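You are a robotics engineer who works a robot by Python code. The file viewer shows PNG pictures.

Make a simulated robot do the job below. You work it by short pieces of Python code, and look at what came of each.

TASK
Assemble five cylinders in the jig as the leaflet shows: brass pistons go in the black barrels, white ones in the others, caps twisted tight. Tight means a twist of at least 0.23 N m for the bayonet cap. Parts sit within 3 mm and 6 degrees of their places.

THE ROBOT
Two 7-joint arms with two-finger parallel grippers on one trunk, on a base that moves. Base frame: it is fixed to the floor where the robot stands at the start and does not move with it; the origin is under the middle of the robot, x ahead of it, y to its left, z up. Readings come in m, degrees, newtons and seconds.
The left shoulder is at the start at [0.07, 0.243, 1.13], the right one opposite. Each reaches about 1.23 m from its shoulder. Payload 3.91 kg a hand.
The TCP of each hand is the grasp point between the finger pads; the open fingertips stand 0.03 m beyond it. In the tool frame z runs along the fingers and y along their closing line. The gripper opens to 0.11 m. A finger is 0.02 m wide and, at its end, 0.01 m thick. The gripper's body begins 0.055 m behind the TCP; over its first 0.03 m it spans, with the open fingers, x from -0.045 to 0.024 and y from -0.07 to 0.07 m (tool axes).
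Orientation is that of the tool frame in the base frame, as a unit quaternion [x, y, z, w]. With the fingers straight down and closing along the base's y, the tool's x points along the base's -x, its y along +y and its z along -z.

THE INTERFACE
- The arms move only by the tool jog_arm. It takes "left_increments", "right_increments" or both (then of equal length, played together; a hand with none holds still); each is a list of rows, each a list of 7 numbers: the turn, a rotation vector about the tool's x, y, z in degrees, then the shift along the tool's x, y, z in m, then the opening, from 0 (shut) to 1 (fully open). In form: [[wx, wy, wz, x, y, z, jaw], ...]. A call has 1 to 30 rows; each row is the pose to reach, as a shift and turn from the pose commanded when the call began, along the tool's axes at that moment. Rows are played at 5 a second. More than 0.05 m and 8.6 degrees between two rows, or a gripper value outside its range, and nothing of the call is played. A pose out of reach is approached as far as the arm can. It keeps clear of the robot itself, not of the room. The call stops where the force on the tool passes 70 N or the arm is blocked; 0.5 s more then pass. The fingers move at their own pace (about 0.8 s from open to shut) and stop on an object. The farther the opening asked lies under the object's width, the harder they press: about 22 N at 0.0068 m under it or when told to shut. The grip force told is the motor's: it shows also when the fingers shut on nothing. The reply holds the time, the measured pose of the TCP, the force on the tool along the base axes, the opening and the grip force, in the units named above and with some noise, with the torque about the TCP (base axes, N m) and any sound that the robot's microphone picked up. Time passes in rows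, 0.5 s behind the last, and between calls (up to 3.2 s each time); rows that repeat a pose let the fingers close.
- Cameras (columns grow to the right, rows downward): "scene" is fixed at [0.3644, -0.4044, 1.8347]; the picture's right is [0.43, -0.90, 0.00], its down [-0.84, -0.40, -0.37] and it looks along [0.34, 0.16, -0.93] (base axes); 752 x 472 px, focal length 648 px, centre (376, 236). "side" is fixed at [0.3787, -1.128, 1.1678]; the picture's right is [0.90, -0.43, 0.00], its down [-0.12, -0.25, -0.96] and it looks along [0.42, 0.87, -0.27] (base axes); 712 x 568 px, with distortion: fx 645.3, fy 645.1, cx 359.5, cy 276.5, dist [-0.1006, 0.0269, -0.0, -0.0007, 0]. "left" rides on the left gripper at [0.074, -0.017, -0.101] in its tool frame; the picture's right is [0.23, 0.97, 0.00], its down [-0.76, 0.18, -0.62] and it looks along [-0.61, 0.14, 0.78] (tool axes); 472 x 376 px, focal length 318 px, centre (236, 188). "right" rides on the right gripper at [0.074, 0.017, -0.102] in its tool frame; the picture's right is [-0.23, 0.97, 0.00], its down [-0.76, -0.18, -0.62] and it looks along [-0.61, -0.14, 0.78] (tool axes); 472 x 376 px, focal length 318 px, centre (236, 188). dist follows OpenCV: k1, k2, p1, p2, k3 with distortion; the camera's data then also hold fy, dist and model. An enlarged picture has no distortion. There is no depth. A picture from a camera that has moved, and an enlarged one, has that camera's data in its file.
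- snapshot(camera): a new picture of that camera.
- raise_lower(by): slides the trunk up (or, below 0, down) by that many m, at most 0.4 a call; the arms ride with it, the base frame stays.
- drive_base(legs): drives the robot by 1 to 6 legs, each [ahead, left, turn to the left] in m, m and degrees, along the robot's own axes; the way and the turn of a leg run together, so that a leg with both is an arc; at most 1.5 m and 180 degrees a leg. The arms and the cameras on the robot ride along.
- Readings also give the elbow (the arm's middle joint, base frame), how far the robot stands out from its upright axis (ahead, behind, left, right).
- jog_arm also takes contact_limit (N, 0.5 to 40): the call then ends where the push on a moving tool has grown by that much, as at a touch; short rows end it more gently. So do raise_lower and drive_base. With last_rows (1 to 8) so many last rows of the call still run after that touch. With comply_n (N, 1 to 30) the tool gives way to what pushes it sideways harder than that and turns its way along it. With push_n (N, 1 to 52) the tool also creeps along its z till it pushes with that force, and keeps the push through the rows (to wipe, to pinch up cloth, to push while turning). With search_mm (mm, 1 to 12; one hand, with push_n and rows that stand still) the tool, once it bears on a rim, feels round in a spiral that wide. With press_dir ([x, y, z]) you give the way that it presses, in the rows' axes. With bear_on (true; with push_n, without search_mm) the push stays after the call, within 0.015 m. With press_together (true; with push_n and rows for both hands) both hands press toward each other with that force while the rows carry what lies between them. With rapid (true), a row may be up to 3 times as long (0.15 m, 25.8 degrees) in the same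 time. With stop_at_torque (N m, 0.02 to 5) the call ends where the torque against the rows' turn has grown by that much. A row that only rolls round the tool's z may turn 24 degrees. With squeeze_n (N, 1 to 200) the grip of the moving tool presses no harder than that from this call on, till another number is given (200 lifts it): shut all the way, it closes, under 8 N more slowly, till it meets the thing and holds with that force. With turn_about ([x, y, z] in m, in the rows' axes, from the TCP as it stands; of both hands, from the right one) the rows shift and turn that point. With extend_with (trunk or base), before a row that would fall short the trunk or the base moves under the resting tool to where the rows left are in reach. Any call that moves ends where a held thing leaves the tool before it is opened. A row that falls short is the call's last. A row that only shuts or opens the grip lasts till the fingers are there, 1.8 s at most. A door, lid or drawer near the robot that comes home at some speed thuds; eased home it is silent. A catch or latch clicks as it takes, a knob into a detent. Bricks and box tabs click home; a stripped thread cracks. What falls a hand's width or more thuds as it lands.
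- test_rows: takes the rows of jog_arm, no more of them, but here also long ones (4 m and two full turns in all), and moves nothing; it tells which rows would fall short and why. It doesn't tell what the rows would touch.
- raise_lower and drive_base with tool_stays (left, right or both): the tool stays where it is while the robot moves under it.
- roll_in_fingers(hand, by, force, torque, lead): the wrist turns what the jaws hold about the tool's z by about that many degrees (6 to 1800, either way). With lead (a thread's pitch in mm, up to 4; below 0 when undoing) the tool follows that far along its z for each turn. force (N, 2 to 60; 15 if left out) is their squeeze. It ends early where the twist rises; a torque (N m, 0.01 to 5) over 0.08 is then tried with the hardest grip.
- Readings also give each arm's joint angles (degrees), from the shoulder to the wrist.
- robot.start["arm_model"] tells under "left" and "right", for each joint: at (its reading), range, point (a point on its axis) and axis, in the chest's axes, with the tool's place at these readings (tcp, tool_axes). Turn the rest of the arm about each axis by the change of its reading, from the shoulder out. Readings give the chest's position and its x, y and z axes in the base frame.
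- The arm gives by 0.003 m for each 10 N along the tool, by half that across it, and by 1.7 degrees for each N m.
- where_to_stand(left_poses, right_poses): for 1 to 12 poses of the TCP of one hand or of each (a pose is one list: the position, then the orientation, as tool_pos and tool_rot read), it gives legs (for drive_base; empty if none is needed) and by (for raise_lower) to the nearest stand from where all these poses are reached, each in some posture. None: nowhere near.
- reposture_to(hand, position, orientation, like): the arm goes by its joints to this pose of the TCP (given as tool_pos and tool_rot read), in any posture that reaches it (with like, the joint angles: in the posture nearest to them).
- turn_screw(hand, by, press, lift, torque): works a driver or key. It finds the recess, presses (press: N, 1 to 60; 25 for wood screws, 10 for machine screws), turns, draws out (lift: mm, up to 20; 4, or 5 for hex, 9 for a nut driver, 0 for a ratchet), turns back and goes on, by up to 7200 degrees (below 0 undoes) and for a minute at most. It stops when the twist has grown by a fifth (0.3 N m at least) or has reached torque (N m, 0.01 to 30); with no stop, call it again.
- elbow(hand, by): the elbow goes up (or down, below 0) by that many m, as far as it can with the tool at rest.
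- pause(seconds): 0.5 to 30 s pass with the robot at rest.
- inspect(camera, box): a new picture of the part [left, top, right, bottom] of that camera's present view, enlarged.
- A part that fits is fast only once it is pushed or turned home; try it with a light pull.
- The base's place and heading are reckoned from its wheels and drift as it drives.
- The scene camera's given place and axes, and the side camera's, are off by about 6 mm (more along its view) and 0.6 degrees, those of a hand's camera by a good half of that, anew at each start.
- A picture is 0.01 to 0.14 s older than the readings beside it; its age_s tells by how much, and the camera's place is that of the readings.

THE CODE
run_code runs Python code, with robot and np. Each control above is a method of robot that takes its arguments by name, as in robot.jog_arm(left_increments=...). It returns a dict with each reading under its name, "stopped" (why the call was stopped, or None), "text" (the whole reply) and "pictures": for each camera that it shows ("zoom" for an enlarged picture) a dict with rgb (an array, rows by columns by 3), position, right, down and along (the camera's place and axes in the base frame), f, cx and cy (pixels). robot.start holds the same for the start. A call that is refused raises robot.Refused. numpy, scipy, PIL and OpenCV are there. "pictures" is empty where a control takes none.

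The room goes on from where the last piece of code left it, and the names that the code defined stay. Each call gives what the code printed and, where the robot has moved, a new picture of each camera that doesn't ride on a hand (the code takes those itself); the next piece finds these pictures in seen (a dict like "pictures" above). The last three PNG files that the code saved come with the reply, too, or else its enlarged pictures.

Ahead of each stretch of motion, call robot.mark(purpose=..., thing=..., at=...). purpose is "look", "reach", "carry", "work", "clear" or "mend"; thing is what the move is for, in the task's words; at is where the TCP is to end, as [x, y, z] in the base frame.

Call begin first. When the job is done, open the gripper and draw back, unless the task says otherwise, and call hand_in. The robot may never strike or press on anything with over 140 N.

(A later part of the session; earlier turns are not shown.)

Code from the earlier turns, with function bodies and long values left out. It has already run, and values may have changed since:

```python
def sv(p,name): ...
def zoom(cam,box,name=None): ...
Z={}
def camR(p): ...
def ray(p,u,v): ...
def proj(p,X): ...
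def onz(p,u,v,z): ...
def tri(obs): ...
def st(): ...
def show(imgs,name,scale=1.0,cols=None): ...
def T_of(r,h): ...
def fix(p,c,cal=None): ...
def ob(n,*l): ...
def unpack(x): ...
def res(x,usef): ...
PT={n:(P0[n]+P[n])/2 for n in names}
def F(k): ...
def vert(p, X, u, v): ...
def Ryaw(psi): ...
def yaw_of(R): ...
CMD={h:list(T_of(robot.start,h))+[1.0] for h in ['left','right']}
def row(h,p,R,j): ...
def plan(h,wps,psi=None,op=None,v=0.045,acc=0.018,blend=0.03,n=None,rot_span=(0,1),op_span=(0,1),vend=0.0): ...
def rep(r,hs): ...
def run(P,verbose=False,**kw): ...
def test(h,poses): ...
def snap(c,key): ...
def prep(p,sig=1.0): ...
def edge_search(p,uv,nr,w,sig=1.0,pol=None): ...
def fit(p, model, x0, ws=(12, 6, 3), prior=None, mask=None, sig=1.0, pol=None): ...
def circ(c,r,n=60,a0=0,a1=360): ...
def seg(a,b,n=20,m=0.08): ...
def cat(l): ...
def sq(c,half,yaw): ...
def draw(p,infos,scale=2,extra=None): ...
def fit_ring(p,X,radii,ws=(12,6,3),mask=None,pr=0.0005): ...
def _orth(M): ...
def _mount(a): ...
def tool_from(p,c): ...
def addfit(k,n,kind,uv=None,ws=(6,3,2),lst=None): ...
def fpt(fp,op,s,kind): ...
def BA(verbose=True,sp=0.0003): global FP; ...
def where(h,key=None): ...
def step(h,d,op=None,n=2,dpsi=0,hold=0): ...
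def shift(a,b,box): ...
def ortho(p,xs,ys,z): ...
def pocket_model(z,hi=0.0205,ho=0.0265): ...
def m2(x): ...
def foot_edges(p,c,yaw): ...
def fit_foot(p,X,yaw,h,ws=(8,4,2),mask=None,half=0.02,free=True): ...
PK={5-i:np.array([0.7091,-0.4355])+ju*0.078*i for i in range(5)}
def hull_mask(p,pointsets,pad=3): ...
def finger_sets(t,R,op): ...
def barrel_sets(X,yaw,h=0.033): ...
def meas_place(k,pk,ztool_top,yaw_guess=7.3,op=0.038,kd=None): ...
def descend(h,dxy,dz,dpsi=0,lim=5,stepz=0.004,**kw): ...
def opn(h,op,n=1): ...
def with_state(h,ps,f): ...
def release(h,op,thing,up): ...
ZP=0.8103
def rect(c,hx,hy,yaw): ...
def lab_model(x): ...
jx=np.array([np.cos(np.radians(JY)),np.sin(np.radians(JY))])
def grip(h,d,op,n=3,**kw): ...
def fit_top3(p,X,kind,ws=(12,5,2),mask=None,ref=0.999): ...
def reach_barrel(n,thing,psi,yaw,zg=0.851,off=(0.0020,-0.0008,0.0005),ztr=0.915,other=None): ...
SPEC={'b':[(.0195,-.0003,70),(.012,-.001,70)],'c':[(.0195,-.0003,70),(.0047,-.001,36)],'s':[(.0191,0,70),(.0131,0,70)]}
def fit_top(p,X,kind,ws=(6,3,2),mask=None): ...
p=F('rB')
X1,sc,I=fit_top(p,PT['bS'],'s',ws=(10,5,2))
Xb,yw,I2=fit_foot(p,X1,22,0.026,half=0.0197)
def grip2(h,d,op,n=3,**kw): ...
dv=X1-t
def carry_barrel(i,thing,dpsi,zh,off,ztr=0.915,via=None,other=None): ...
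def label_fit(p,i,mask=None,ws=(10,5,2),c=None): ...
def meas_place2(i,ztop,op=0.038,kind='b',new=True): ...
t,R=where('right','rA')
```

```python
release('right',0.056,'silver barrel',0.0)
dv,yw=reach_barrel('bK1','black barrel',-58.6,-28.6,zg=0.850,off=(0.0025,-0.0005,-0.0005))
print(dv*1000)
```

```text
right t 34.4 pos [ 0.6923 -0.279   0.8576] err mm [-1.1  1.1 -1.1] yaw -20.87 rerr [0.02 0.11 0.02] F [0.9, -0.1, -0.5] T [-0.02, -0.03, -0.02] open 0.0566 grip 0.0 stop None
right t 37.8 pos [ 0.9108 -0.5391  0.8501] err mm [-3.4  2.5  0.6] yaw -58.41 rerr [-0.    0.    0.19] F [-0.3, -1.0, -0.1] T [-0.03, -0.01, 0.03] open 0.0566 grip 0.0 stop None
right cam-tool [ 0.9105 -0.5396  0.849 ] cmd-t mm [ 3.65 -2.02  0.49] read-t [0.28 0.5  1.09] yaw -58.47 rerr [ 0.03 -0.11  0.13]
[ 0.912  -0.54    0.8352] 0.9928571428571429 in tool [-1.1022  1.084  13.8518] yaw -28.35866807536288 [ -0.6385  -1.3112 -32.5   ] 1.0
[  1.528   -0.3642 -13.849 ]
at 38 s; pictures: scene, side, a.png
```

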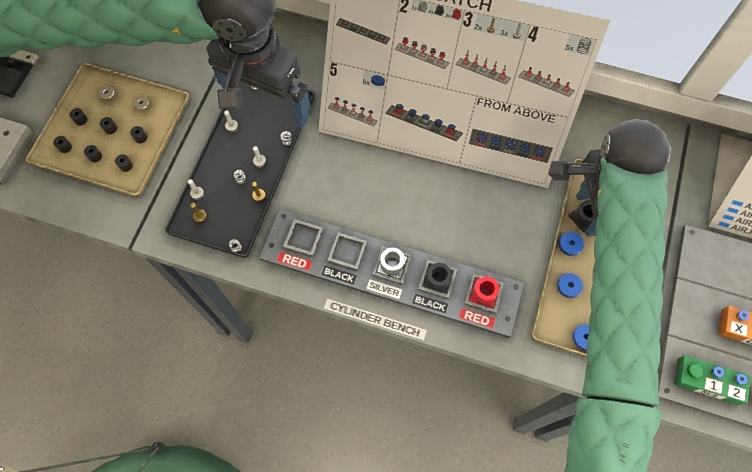

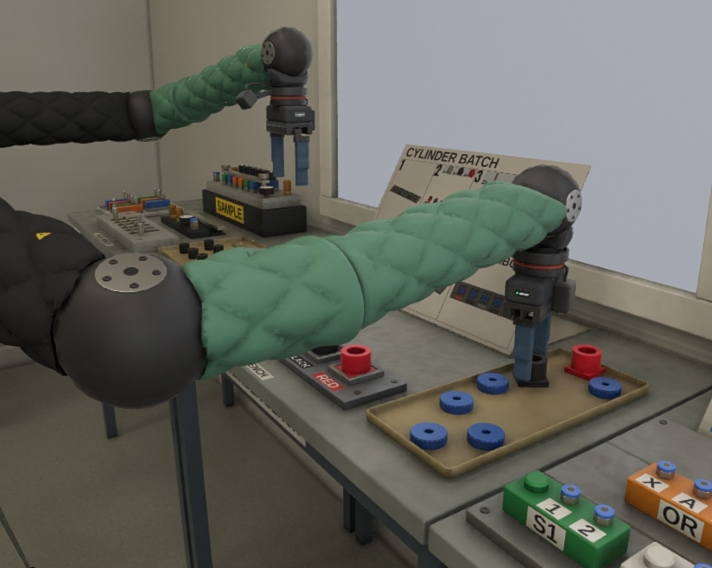

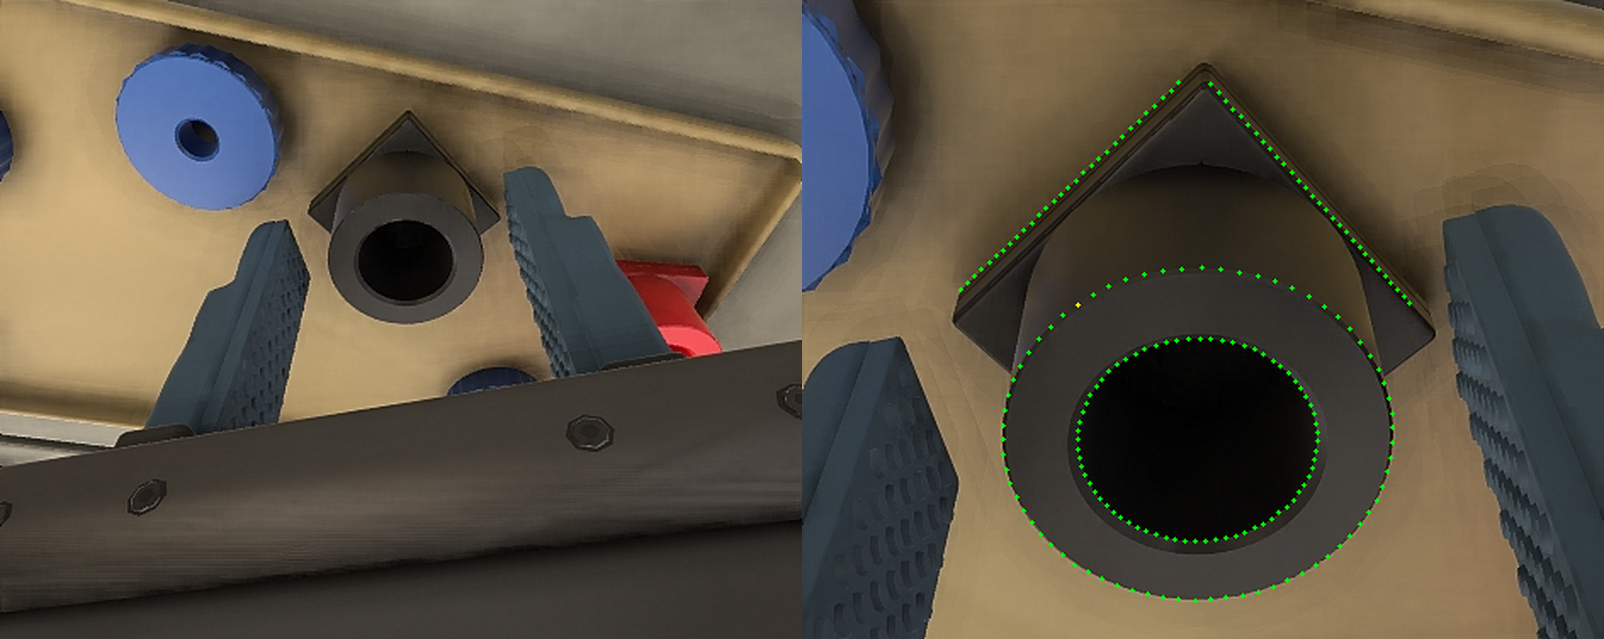

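```python
r=grip2('right',[0.0006,-0.0002,0],0.030)
X=PT['pW3']; robot.mark(purpose='reach',thing='white piston',at=[float(X[0]),float(X[1]),0.867])
r=run({'left':plan('left',[[X[0],X[1],0.97],[X[0],X[1],0.92]],psi=20,op=0.034,v=0.04,acc=0.012,blend=0.05)})
where('left','l30')
r=carry_barrel(2,'black barrel',7.3-yw,0.872,[0.0030,-0.0003,-0.0005])
d,dy=meas_place2(2,0.014)
show([Z['l30']],'b.png',2)
```

```text
right t 38.7 pos [ 0.9128 -0.54    0.8503] err mm [-2.   1.8  0.8] yaw -58.41 rerr [0.06 0.1  0.19] F [0.1, -0.6, 0.4] T [-0.02, 0.01, -0.02] open 0.0381 grip 21.9 stop None
left t 42.1 pos [0.8098 0.0949 0.9235] err mm [ 0.5 -0.4  3.5] yaw 19.92 rerr [-0.13  0.09 -0.08] F [0.2, 0.3, 0.3] T [0.01, -0.01, 0.04] open 0.034 grip 0.1 stop None
left cam-tool [0.8102 0.094  0.9227] cmd-t mm [-0.99  1.23 -2.65] read-t [-0.44  0.86  0.85] yaw 19.89 rerr [-0.24 -0.02 -0.11]
right t 45.7 pos [ 0.6791 -0.2035  0.872 ] err mm [-3.3  0.2  0.5] yaw -22.73 rerr [0.02 0.11 0.21] F [0.1, 0.9, -1.5] T [-0.01, -0.02, 0.01] open 0.0381 grip 21.9 stop None
right cam-tool [ 0.6785 -0.2029  0.8714] cmd-t mm [ 3.86 -0.79  0.08] read-t [ 0.59 -0.59  0.58] yaw -22.68 rerr [0.06 0.12 0.26]
top in tool [-0.5937  0.1038 13.5437] 0.9280575539568345
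foot-top [  0.0563  -0.049  -32.5   ] yaw 7.437985839911198 1.0
pocket [ 0.6789 -0.2015] 7.322954002118224 z 0.811902452732147 1.0 76 0.06286174932155819
pocket-top [-0.1505  1.5131] dyaw -0.11503183779297377 drop 12.976953468426784
at 46 s; pictures: scene, side, a.png, b.png
```

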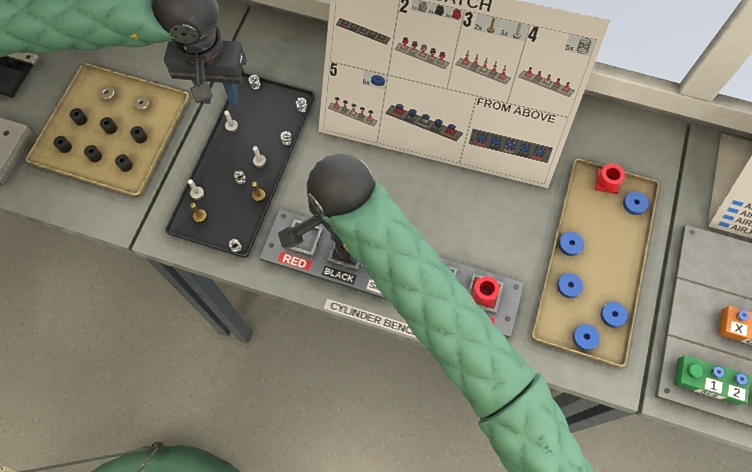

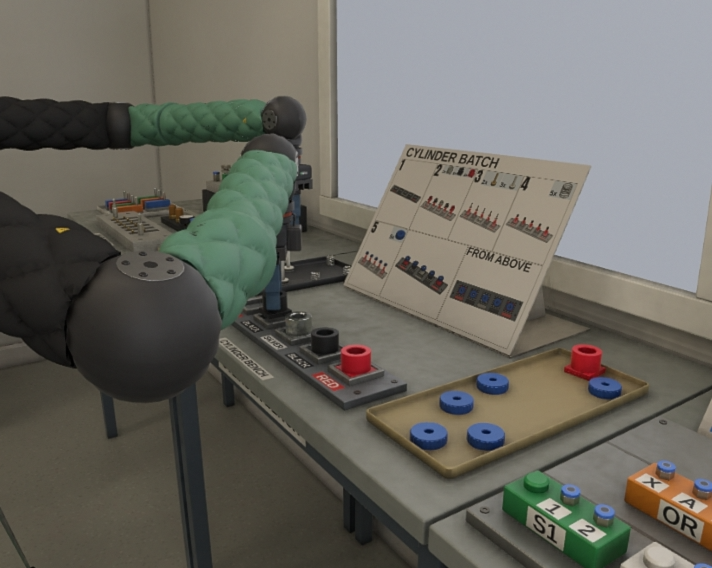

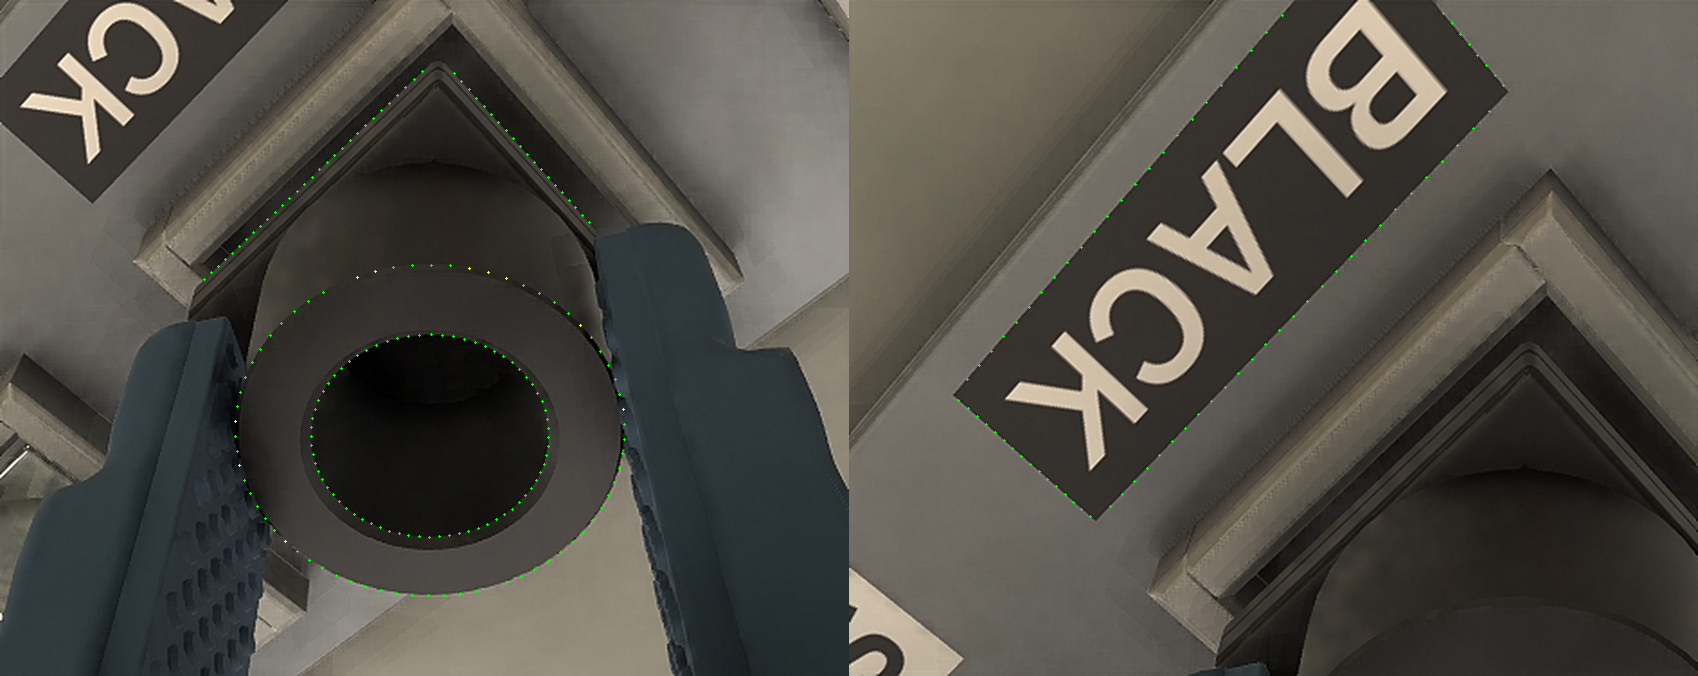

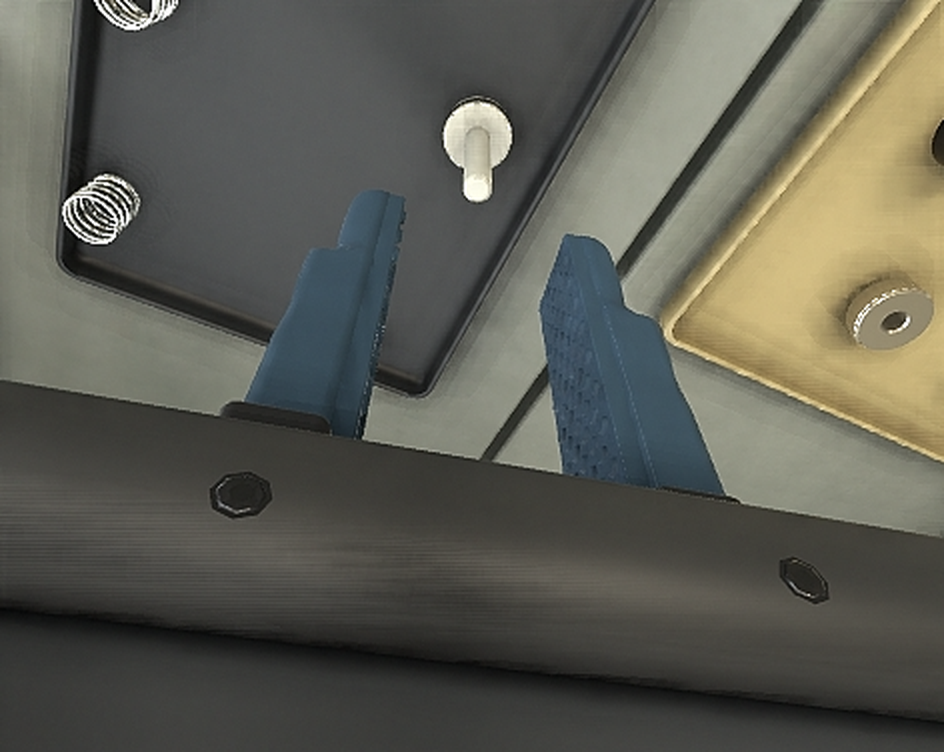

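```python
r=descend('right',[-0.0001,0.0014],-0.019,dpsi=-0.1,lim=12,stepz=0.0035)
t,R=where('right','rA'); Z['dA']=zoom('side',[235,275,345,363]); show([Z['dA'],Z['rA']],'a.png')
```

```text
right t 47.8 pos [ 0.6811 -0.2019  0.8587] err mm [-1.2  0.4  6.2] yaw -22.73 rerr [0.02 0.11 0.31] F [0.5, -0.9, 2.3] T [-0.03, -0.02, 0.01] open 0.0381 grip 21.4 stop stopped in row 6 (right hand): the force on the tool changed by as much as was asked; the commanded pose now lies on the row's line, as far along as the tool got
time_s: 47.8
left_tool_pos: [0.8097, 0.095, 0.9232]
left_tool_rot: [-0.173, 0.985, -0.001, -0.001]
left_ft_force: [-0.3, -0.2, 0.1]
left_wrist_torque: [0.01, 0.0, -0.02]
left_opening: 0.034
left_gripper_force: 0.0
left_joint angles: [84.9, 34.8, -84.1, 97.3, -94.1, 93.0, -97.9]
left_elbow: [0.5337, 0.5231, 1.0974]
right_tool_pos: [0.6811, -0.2019, 0.8587]
right_tool_rot: [0.197, 0.98, 0.0, -0.001]
right_ft_force: [0.5, -0.9, 2.3]
right_wrist_torque: [-0.03, -0.02, 0.01]
right_opening: 0.0381
right_gripper_force: 21.4
right_joint angles: [66.3, 49.4, -69.8, 117.2, -103.2, 98.2, -93.2]
right_elbow: [0.4236, -0.6327, 0.9895]
right joints allow a turn about the tool's z of: [270.0, -80.0]
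trunk travel left (down, up): [-0.577, 0.363]
robot x, y, heading: [0.0003, 0.002, 0.0]
stands out: [0.866, 0.27, 0.604, 0.721]
chest position: [0.0116, -0.0014, 1.1305]
chest axes: [[1.0, 0.0001, -0.01], [-0.0001, 1.0, 0.0009], [0.01, -0.0009, 1.0]]
stopped in row 6 (right hand): the force on the tool changed by as much as was asked; the commanded pose now lies on the row's line, as far along as the tool got
went down mm 13.29999999999998
right cam-tool [ 0.6798 -0.2026  0.8582] cmd-t mm [ 2.47  0.3  -0.  ] read-t [1.3 0.7 0.5] yaw -22.68 rerr [-0.04  0.12  0.36]
at 48 s; pictures: scene, side, a.png
```

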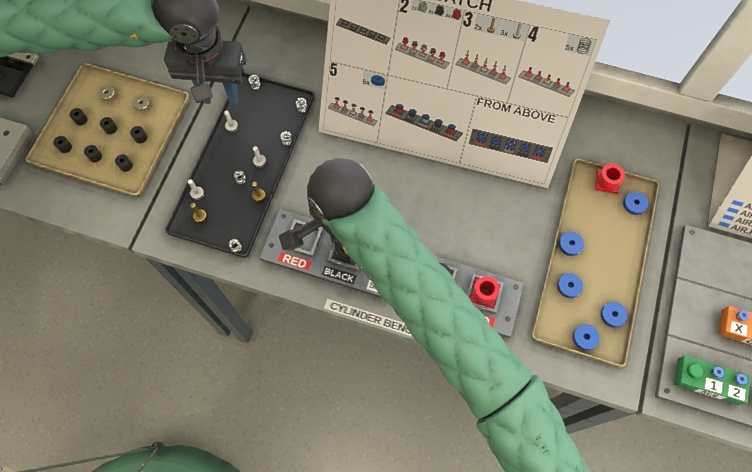

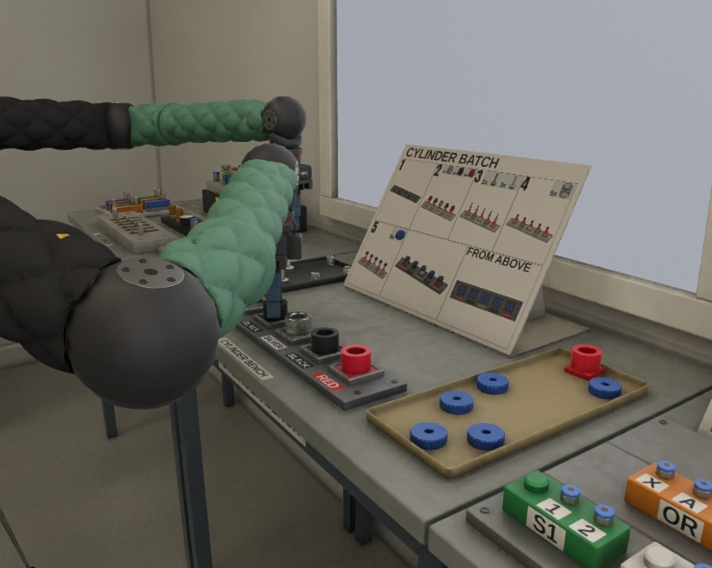

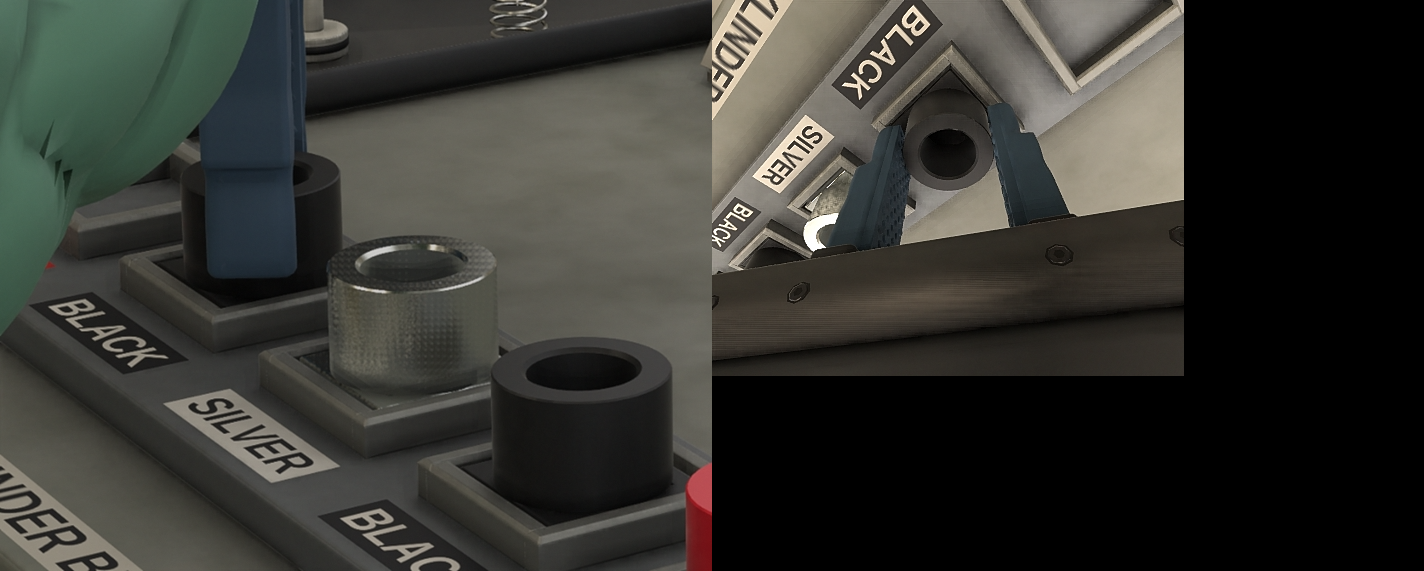

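```python
def reach_barrel(n,thing,psi,yaw,zg=0.851,off=(0.0020,-0.0008,0.0005),ztr=0.915,via=None):
    X=PT[n]; robot.mark(purpose='reach',thing=thing,at=[float(X[0]),float(X[1]),zg])
    c=CMD['right'][0]; tg=np.r_[X[:2],zg]+np.array(off)
    r=run({'right':plan('right',[[c[0],c[1],ztr]]+([[*via,ztr]] if via is not None else [])+[[tg[0],tg[1],ztr],tg],psi=psi,v=0.04,acc=0.012,blend=0.04,rot_span=(0.15,0.8))})
    t,R=where('right','rA'); Z['rB']=zoom('right',[150,50,330,200])
    p=F('rB'); X1,I=fit_top3(p,X,'b',ws=(14,6,3,2)); Xb,yw,I2=fit_foot(p,X1,yaw,0.0325,mask=hull_mask(p,finger_sets(t,R,0.056)))
    print(X1,I['frac'],'in tool',R.T@(X1-t)*1000,'yaw',yw,(Xb-X1)*1000,I2['frac'])
    show([Z['rA'],draw(p,[I,I2],1)],'a.png',1.7); return X1-t,yw
release('right',0.056,'black barrel',0.0)
dv,yw=reach_barrel('bR2','red barrel',-17,14.1,zg=0.851,off=(0.003,-0.0005,-0.0005),via=(0.87,-0.53))
print(dv*1000)
```

```text
right t 48.4 pos [ 0.6793 -0.202   0.857 ] err mm [-3.   0.3 -1.2] yaw -22.73 rerr [0.05 0.22 0.31] F [0.2, 0.7, -0.4] T [0.0, -0.02, -0.02] open 0.0559 grip 0.2 stop None
right t 53.1 pos [ 0.997  -0.5547  0.8519] err mm [-0.1  0.7  1.4] yaw -17.14 rerr [ 0.   -0.   -0.14] F [0.1, 1.2, 0.5] T [0.0, 0.02, 0.03] open 0.0559 grip 0.1 stop None
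right cam-tool [ 0.9951 -0.5545  0.8517] cmd-t mm [ 1.96 -0.86 -1.18] read-t [ 1.9  -0.17  0.22] yaw -17.23 rerr [-0.1   0.08 -0.23]
[ 0.9939 -0.5528  0.8355] 0.9785714285714285 in tool [ 1.695   1.3289 16.1655] yaw 13.515372873692774 [  0.4219  -1.4213 -32.5   ] 1.0
[ -1.2475   1.7437 -16.1668]
at 53 s; pictures: scene, side, a.png
```

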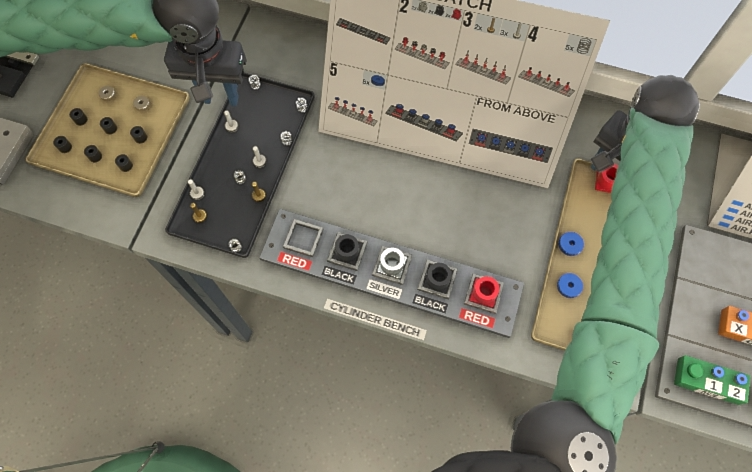

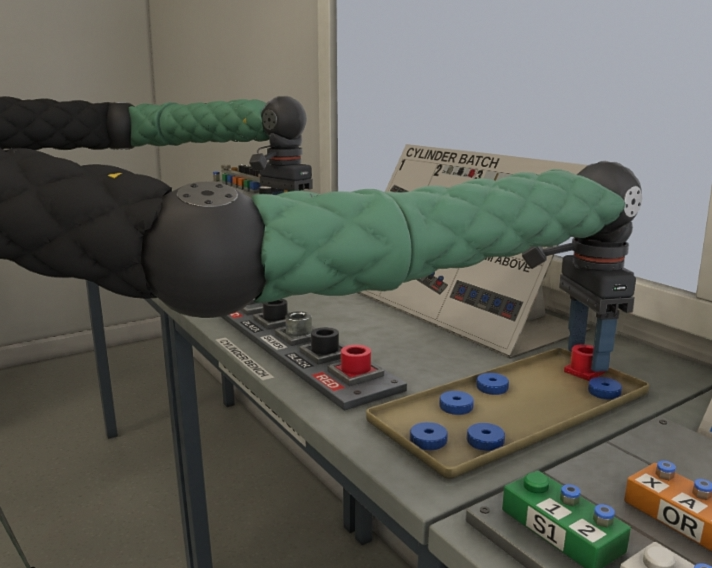

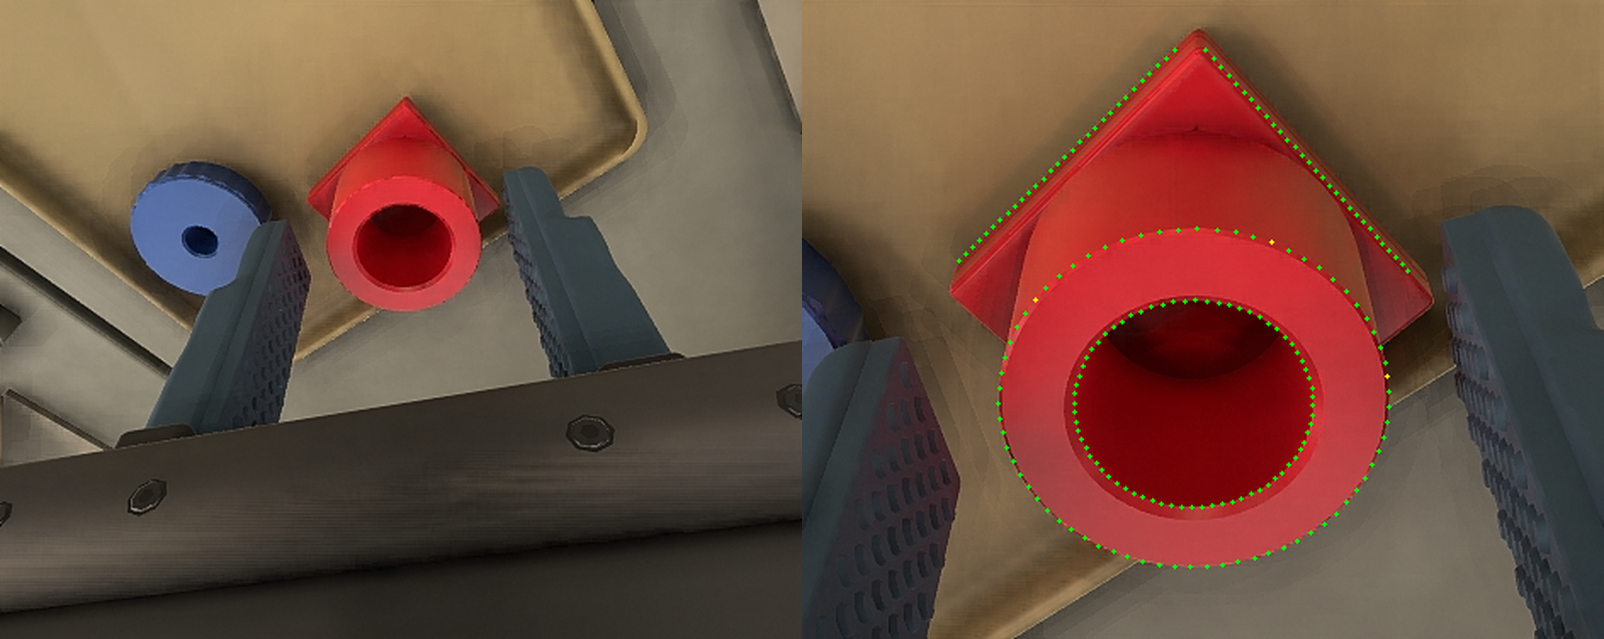

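```python
r=grip2('right',[-0.0010,0.0014,-0.001],0.030)
r=carry_barrel(1,'red barrel',7.3-yw,0.873,[0.0030,0.0008,0.0],via=(0.87,-0.53))
d,dy=meas_place2(1,0.015)
```

```text
right t 54.6 pos [ 0.9951 -0.5537  0.8514] err mm [-1.   0.3  1.9] yaw -17.14 rerr [ 0.   -0.   -0.14] F [-0.4, -0.3, 0.7] T [-0.01, 0.0, 0.0] open 0.0379 grip 18.1 stop None
right t 58.9 pos [ 0.6707 -0.1225  0.8716] err mm [-1.8  2.7 -1.4] yaw -23.18 rerr [-0.16 -0.2   0.03] F [-0.8, -0.1, -1.1] T [0.0, -0.03, 0.02] open 0.0379 grip 17.3 stop None
right cam-tool [ 0.6706 -0.1235  0.8701] cmd-t mm [ 1.86 -1.77  2.88] read-t [0.11 0.96 1.48] yaw -23.12 rerr [-0.04 -0.17  0.1 ]
top in tool [-0.2267  0.1414 14.6975] 0.9214285714285714
foot-top [  0.2624  -0.1711 -32.5   ] yaw 7.637828780694274 1.0
pocket [ 0.67   -0.1241] 7.320163708192719 z 0.8103330028260691 1.0 76 0.07452753743668873
pocket-top [-0.8687 -0.6367] dyaw -0.31766507250155573 drop 12.090817065796205
at 59 s; pictures: scene, side, a.png
```

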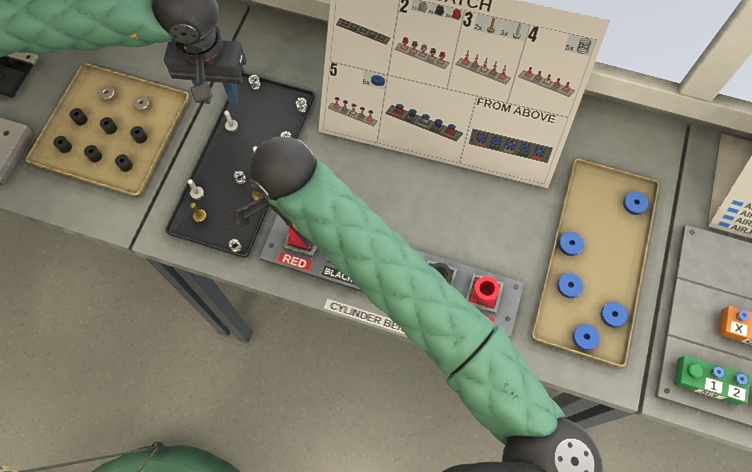

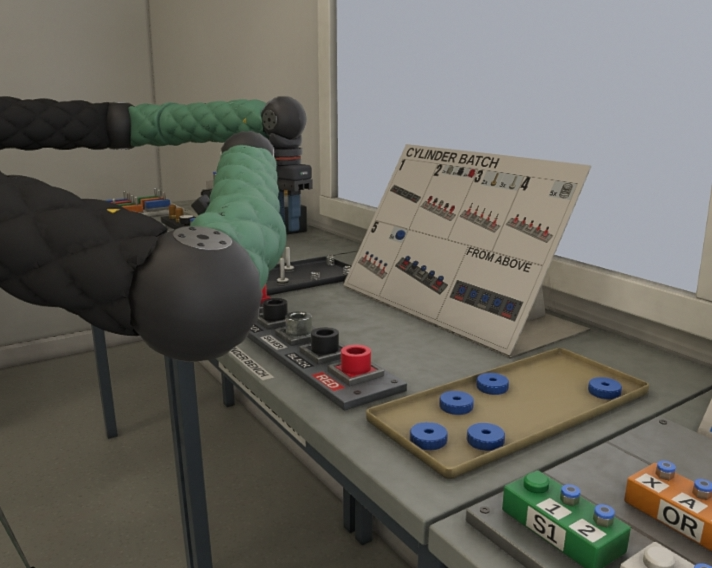

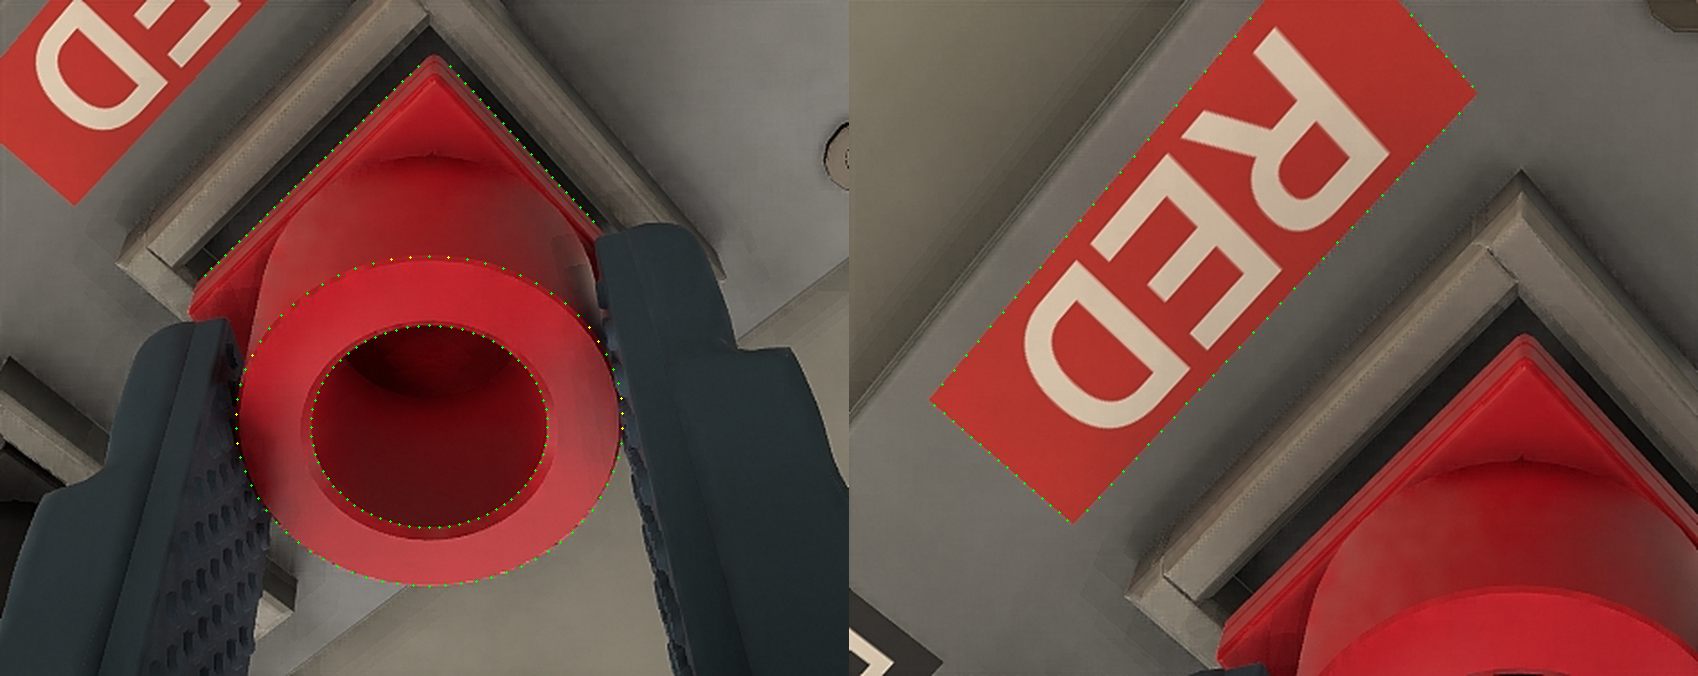

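```python
r=descend('right',[-0.0009,-0.0006],-0.018,dpsi=-0.3,lim=12,stepz=0.0035)
t,R=where('right','rA'); Z['rB']=zoom('right',[150,30,330,190]); show([Z['rA'],Z['rB']],'a.png',1.5)
Z['l31']=zoom('left',[190,35,290,115]); Z['l32']=zoom('left',[10,65,110,145]); Z['l33']=zoom('left',[150,80,320,216]); Z['l34']=zoom('left',[400,115,472,190])
show([Z['l31'],Z['l32'],Z['l33'],Z['l34']],'b.png',1.6,cols=2)
```

```text
right t 60.9 pos [ 0.6696 -0.1243  0.8586] err mm [-2.   1.5  3.6] yaw -23.65 rerr [ 0.24 -0.52 -0.14] F [1.6, 3.2, 1.1] T [0.06, -0.04, -0.03] open 0.0379 grip 17.2 stop stopped in row 6 (right hand): the force on the tool changed by as much as was asked; the commanded pose now lies on the row's line, as far along as the tool got
time_s: 60.9
left_tool_pos: [0.8094, 0.0966, 0.923]
left_tool_rot: [-0.173, 0.985, -0.001, -0.001]
left_ft_force: [-0.3, 0.2, 1.0]
left_wrist_torque: [0.0, 0.0, 0.03]
left_opening: 0.034
left_gripper_force: 0.1
left_joint angles: [84.9, 34.8, -84.2, 97.4, -94.2, 93.0, -97.9]
left_elbow: [0.534, 0.522, 1.0933]
right_tool_pos: [0.6696, -0.1243, 0.8586]
right_tool_rot: [0.205, 0.979, 0.003, 0.004]
right_ft_force: [1.6, 3.2, 1.1]
right_wrist_torque: [0.06, -0.04, -0.03]
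right_opening: 0.0379
right_gripper_force: 17.2
right_joint angles: [69.8, 43.0, -74.6, 117.6, -103.3, 97.4, -84.8]
right_elbow: [0.4674, -0.5826, 0.994]
right joints allow a turn about the tool's z of: [260.0, -80.0]
trunk travel left (down, up): [-0.577, 0.363]
robot x, y, heading: [0.0003, 0.002, 0.0]
stands out: [0.866, 0.27, 0.605, 0.673]
chest position: [0.0121, 0.001, 1.1305]
chest axes: [[0.9999, 0.0, -0.0104], [0.0, 1.0, 0.0001], [0.0104, -0.0001, 0.9999]]
stopped in row 6 (right hand): the force on the tool changed by as much as was asked; the commanded pose now lies on the row's line, as far along as the tool got
went down mm 13.00000000000001
right cam-tool [ 0.6693 -0.1252  0.859 ] cmd-t mm [ 2.25 -0.64  0.96] read-t [ 0.29  0.89 -0.44] yaw -23.55 rerr [ 0.26 -0.32 -0.03]
at 61 s; pictures: scene, side, a.png, b.png
```

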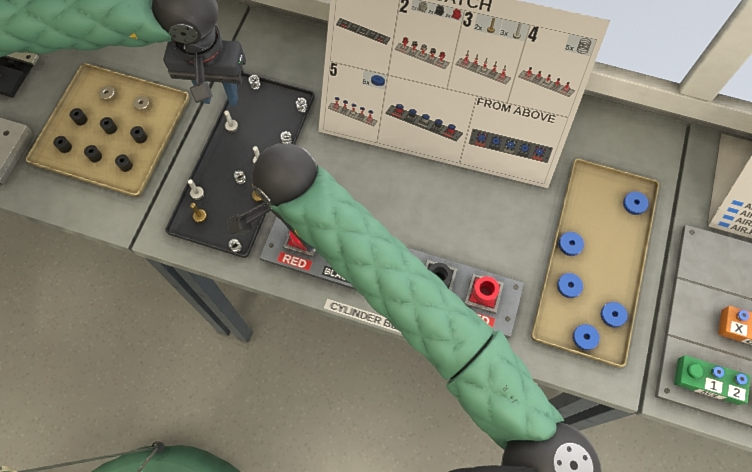

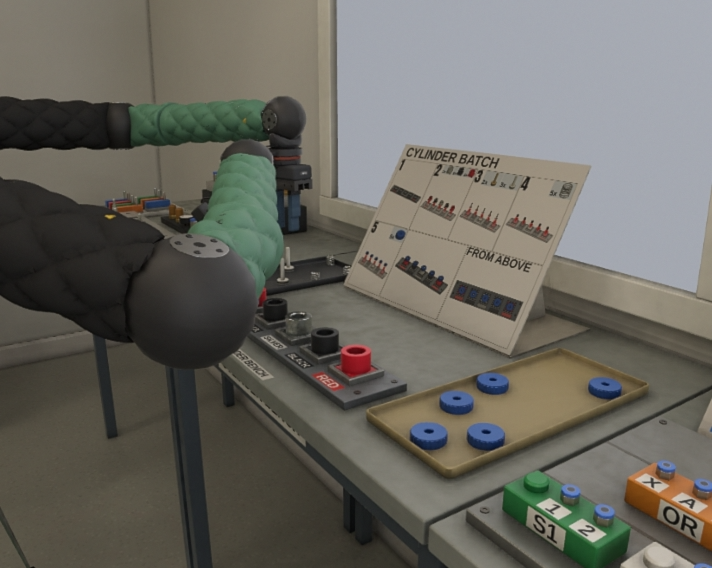

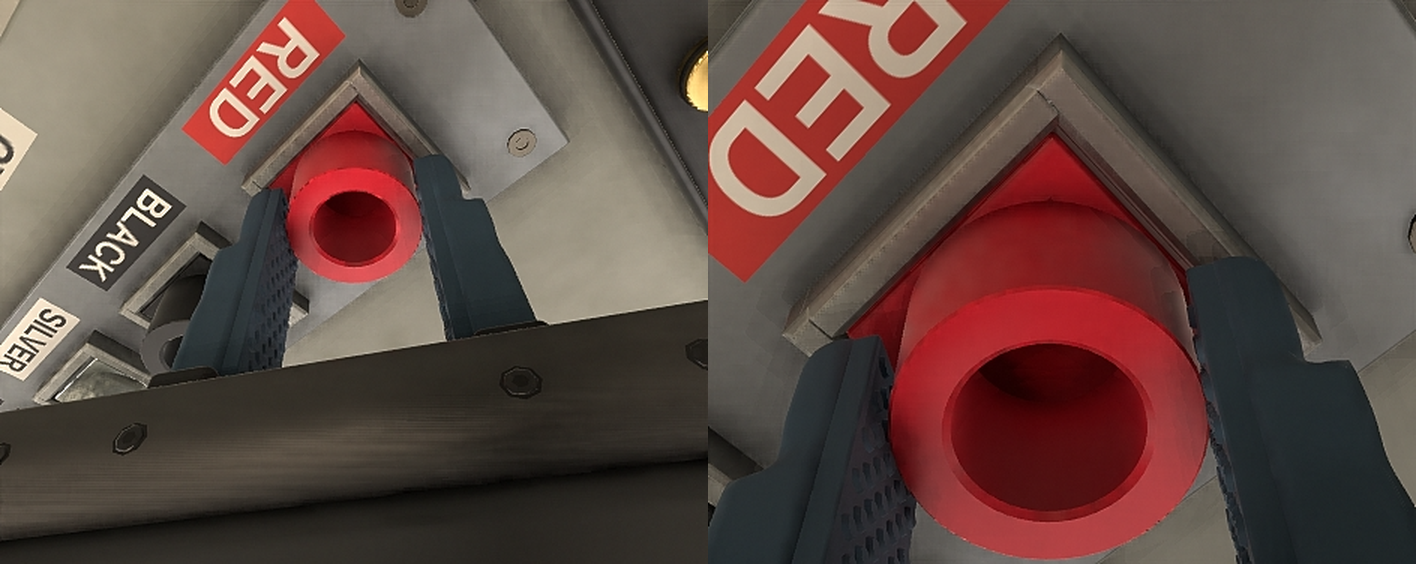

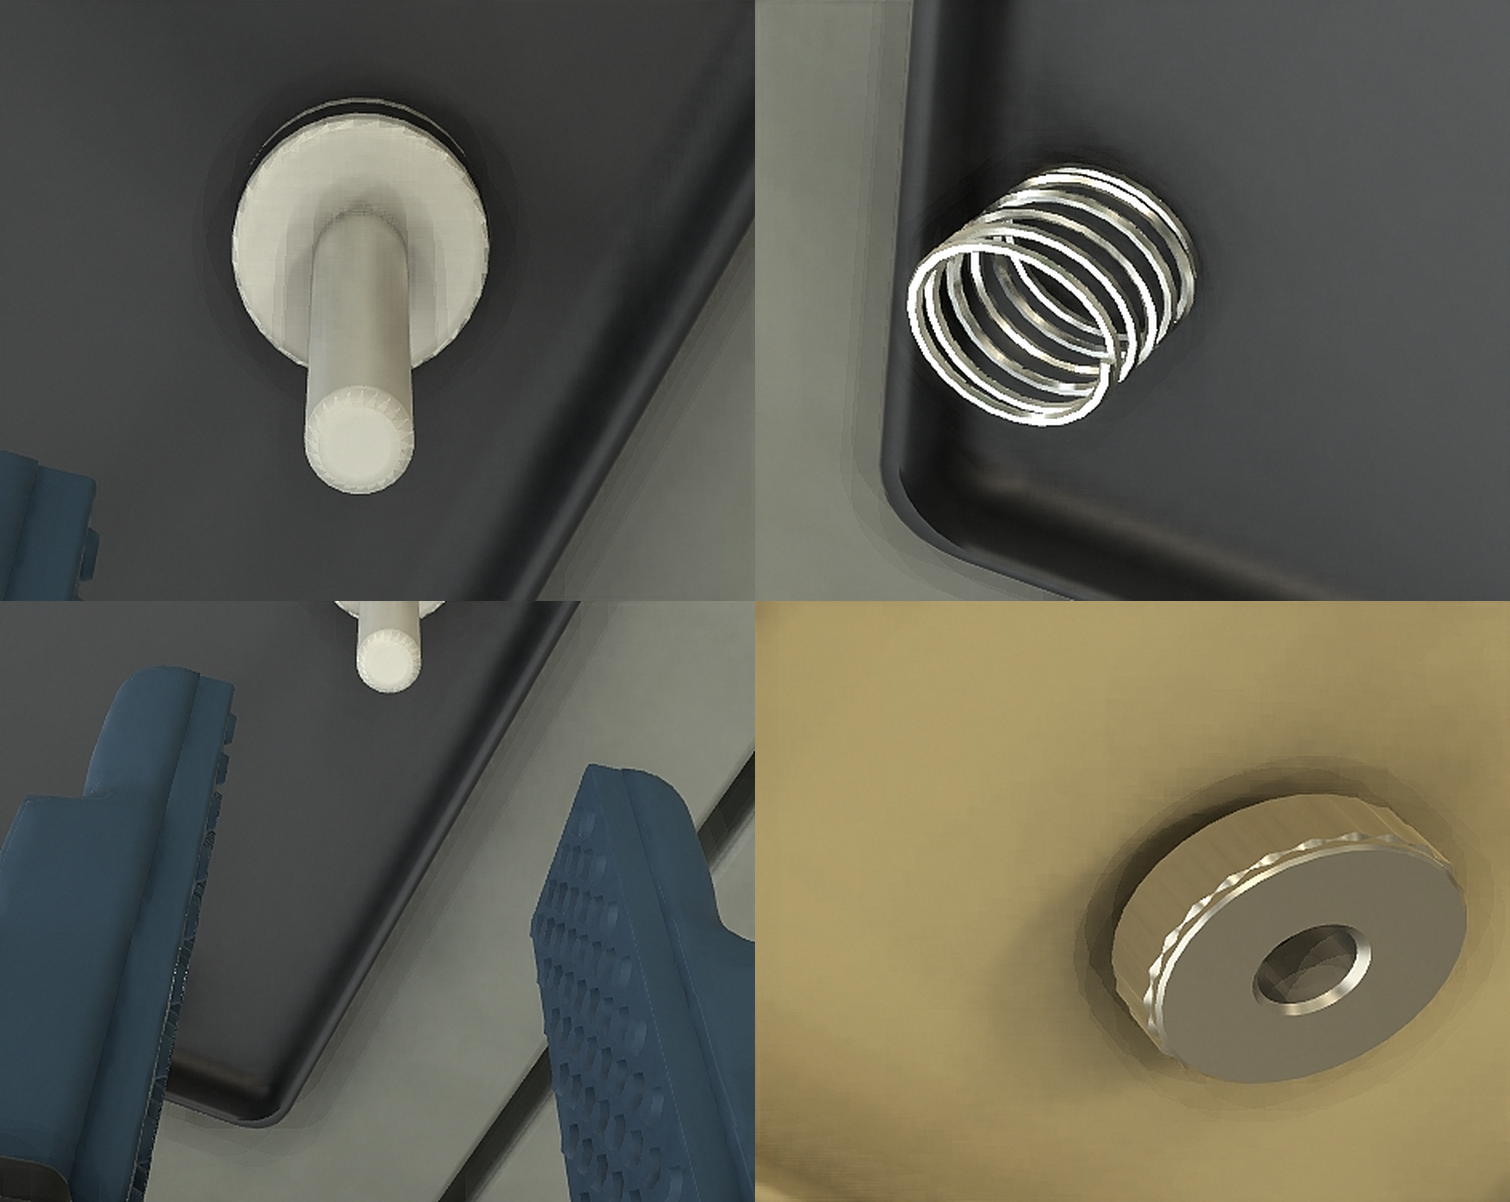

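```python
X=PT['c2']; robot.mark(purpose='clear',thing='red barrel',at=[float(X[0]),float(X[1]),1.0])
r=run({'right':opn('right',0.056)})
c=CMD['right'][0]
r=run({'right':plan('right',[[c[0],c[1],0.93],[X[0]+0.002,X[1],1.0]],psi=-20,v=0.045,acc=0.012,blend=0.04,rot_span=(0.15,0.9))})
Z['s50']=zoom('scene',[270,205,395,300]);Z['s51']=zoom('scene',[385,230,515,335]); Z['s52']=zoom('scene',[205,60,330,170]); Z['s53']=zoom('scene',[165,140,290,260])
Z['d50']=zoom('side',[225,275,395,410]); Z['d51']=zoom('side',[265,235,365,305]); Z['d52']=zoom('side',[185,240,300,310])
show([Z['s50'],Z['s51']],'a.png'); show([Z['s52'],Z['s53']],'b.png'); show([Z['d50'],Z['d51']],'c.png')
```

```text
right t 62.4 pos [ 0.6688 -0.1262  0.8586] err mm [-2.8 -0.4 -1.4] yaw -23.54 rerr [ 0.02  0.11 -0.03] F [-0.2, -0.5, -0.3] T [0.01, -0.01, -0.02] open 0.056 grip 0.1 stop None
right t 66.3 pos [ 0.7661 -0.6364  0.9995] err mm [-4.   1.4 -0.5] yaw -19.92 rerr [ 0.   -0.    0.08] F [-0.3, -0.2, 0.0] T [0.02, 0.0, -0.01] open 0.056 grip 0.1 stop None
at 66 s; pictures: scene, side, a.png, b.png, c.png
```

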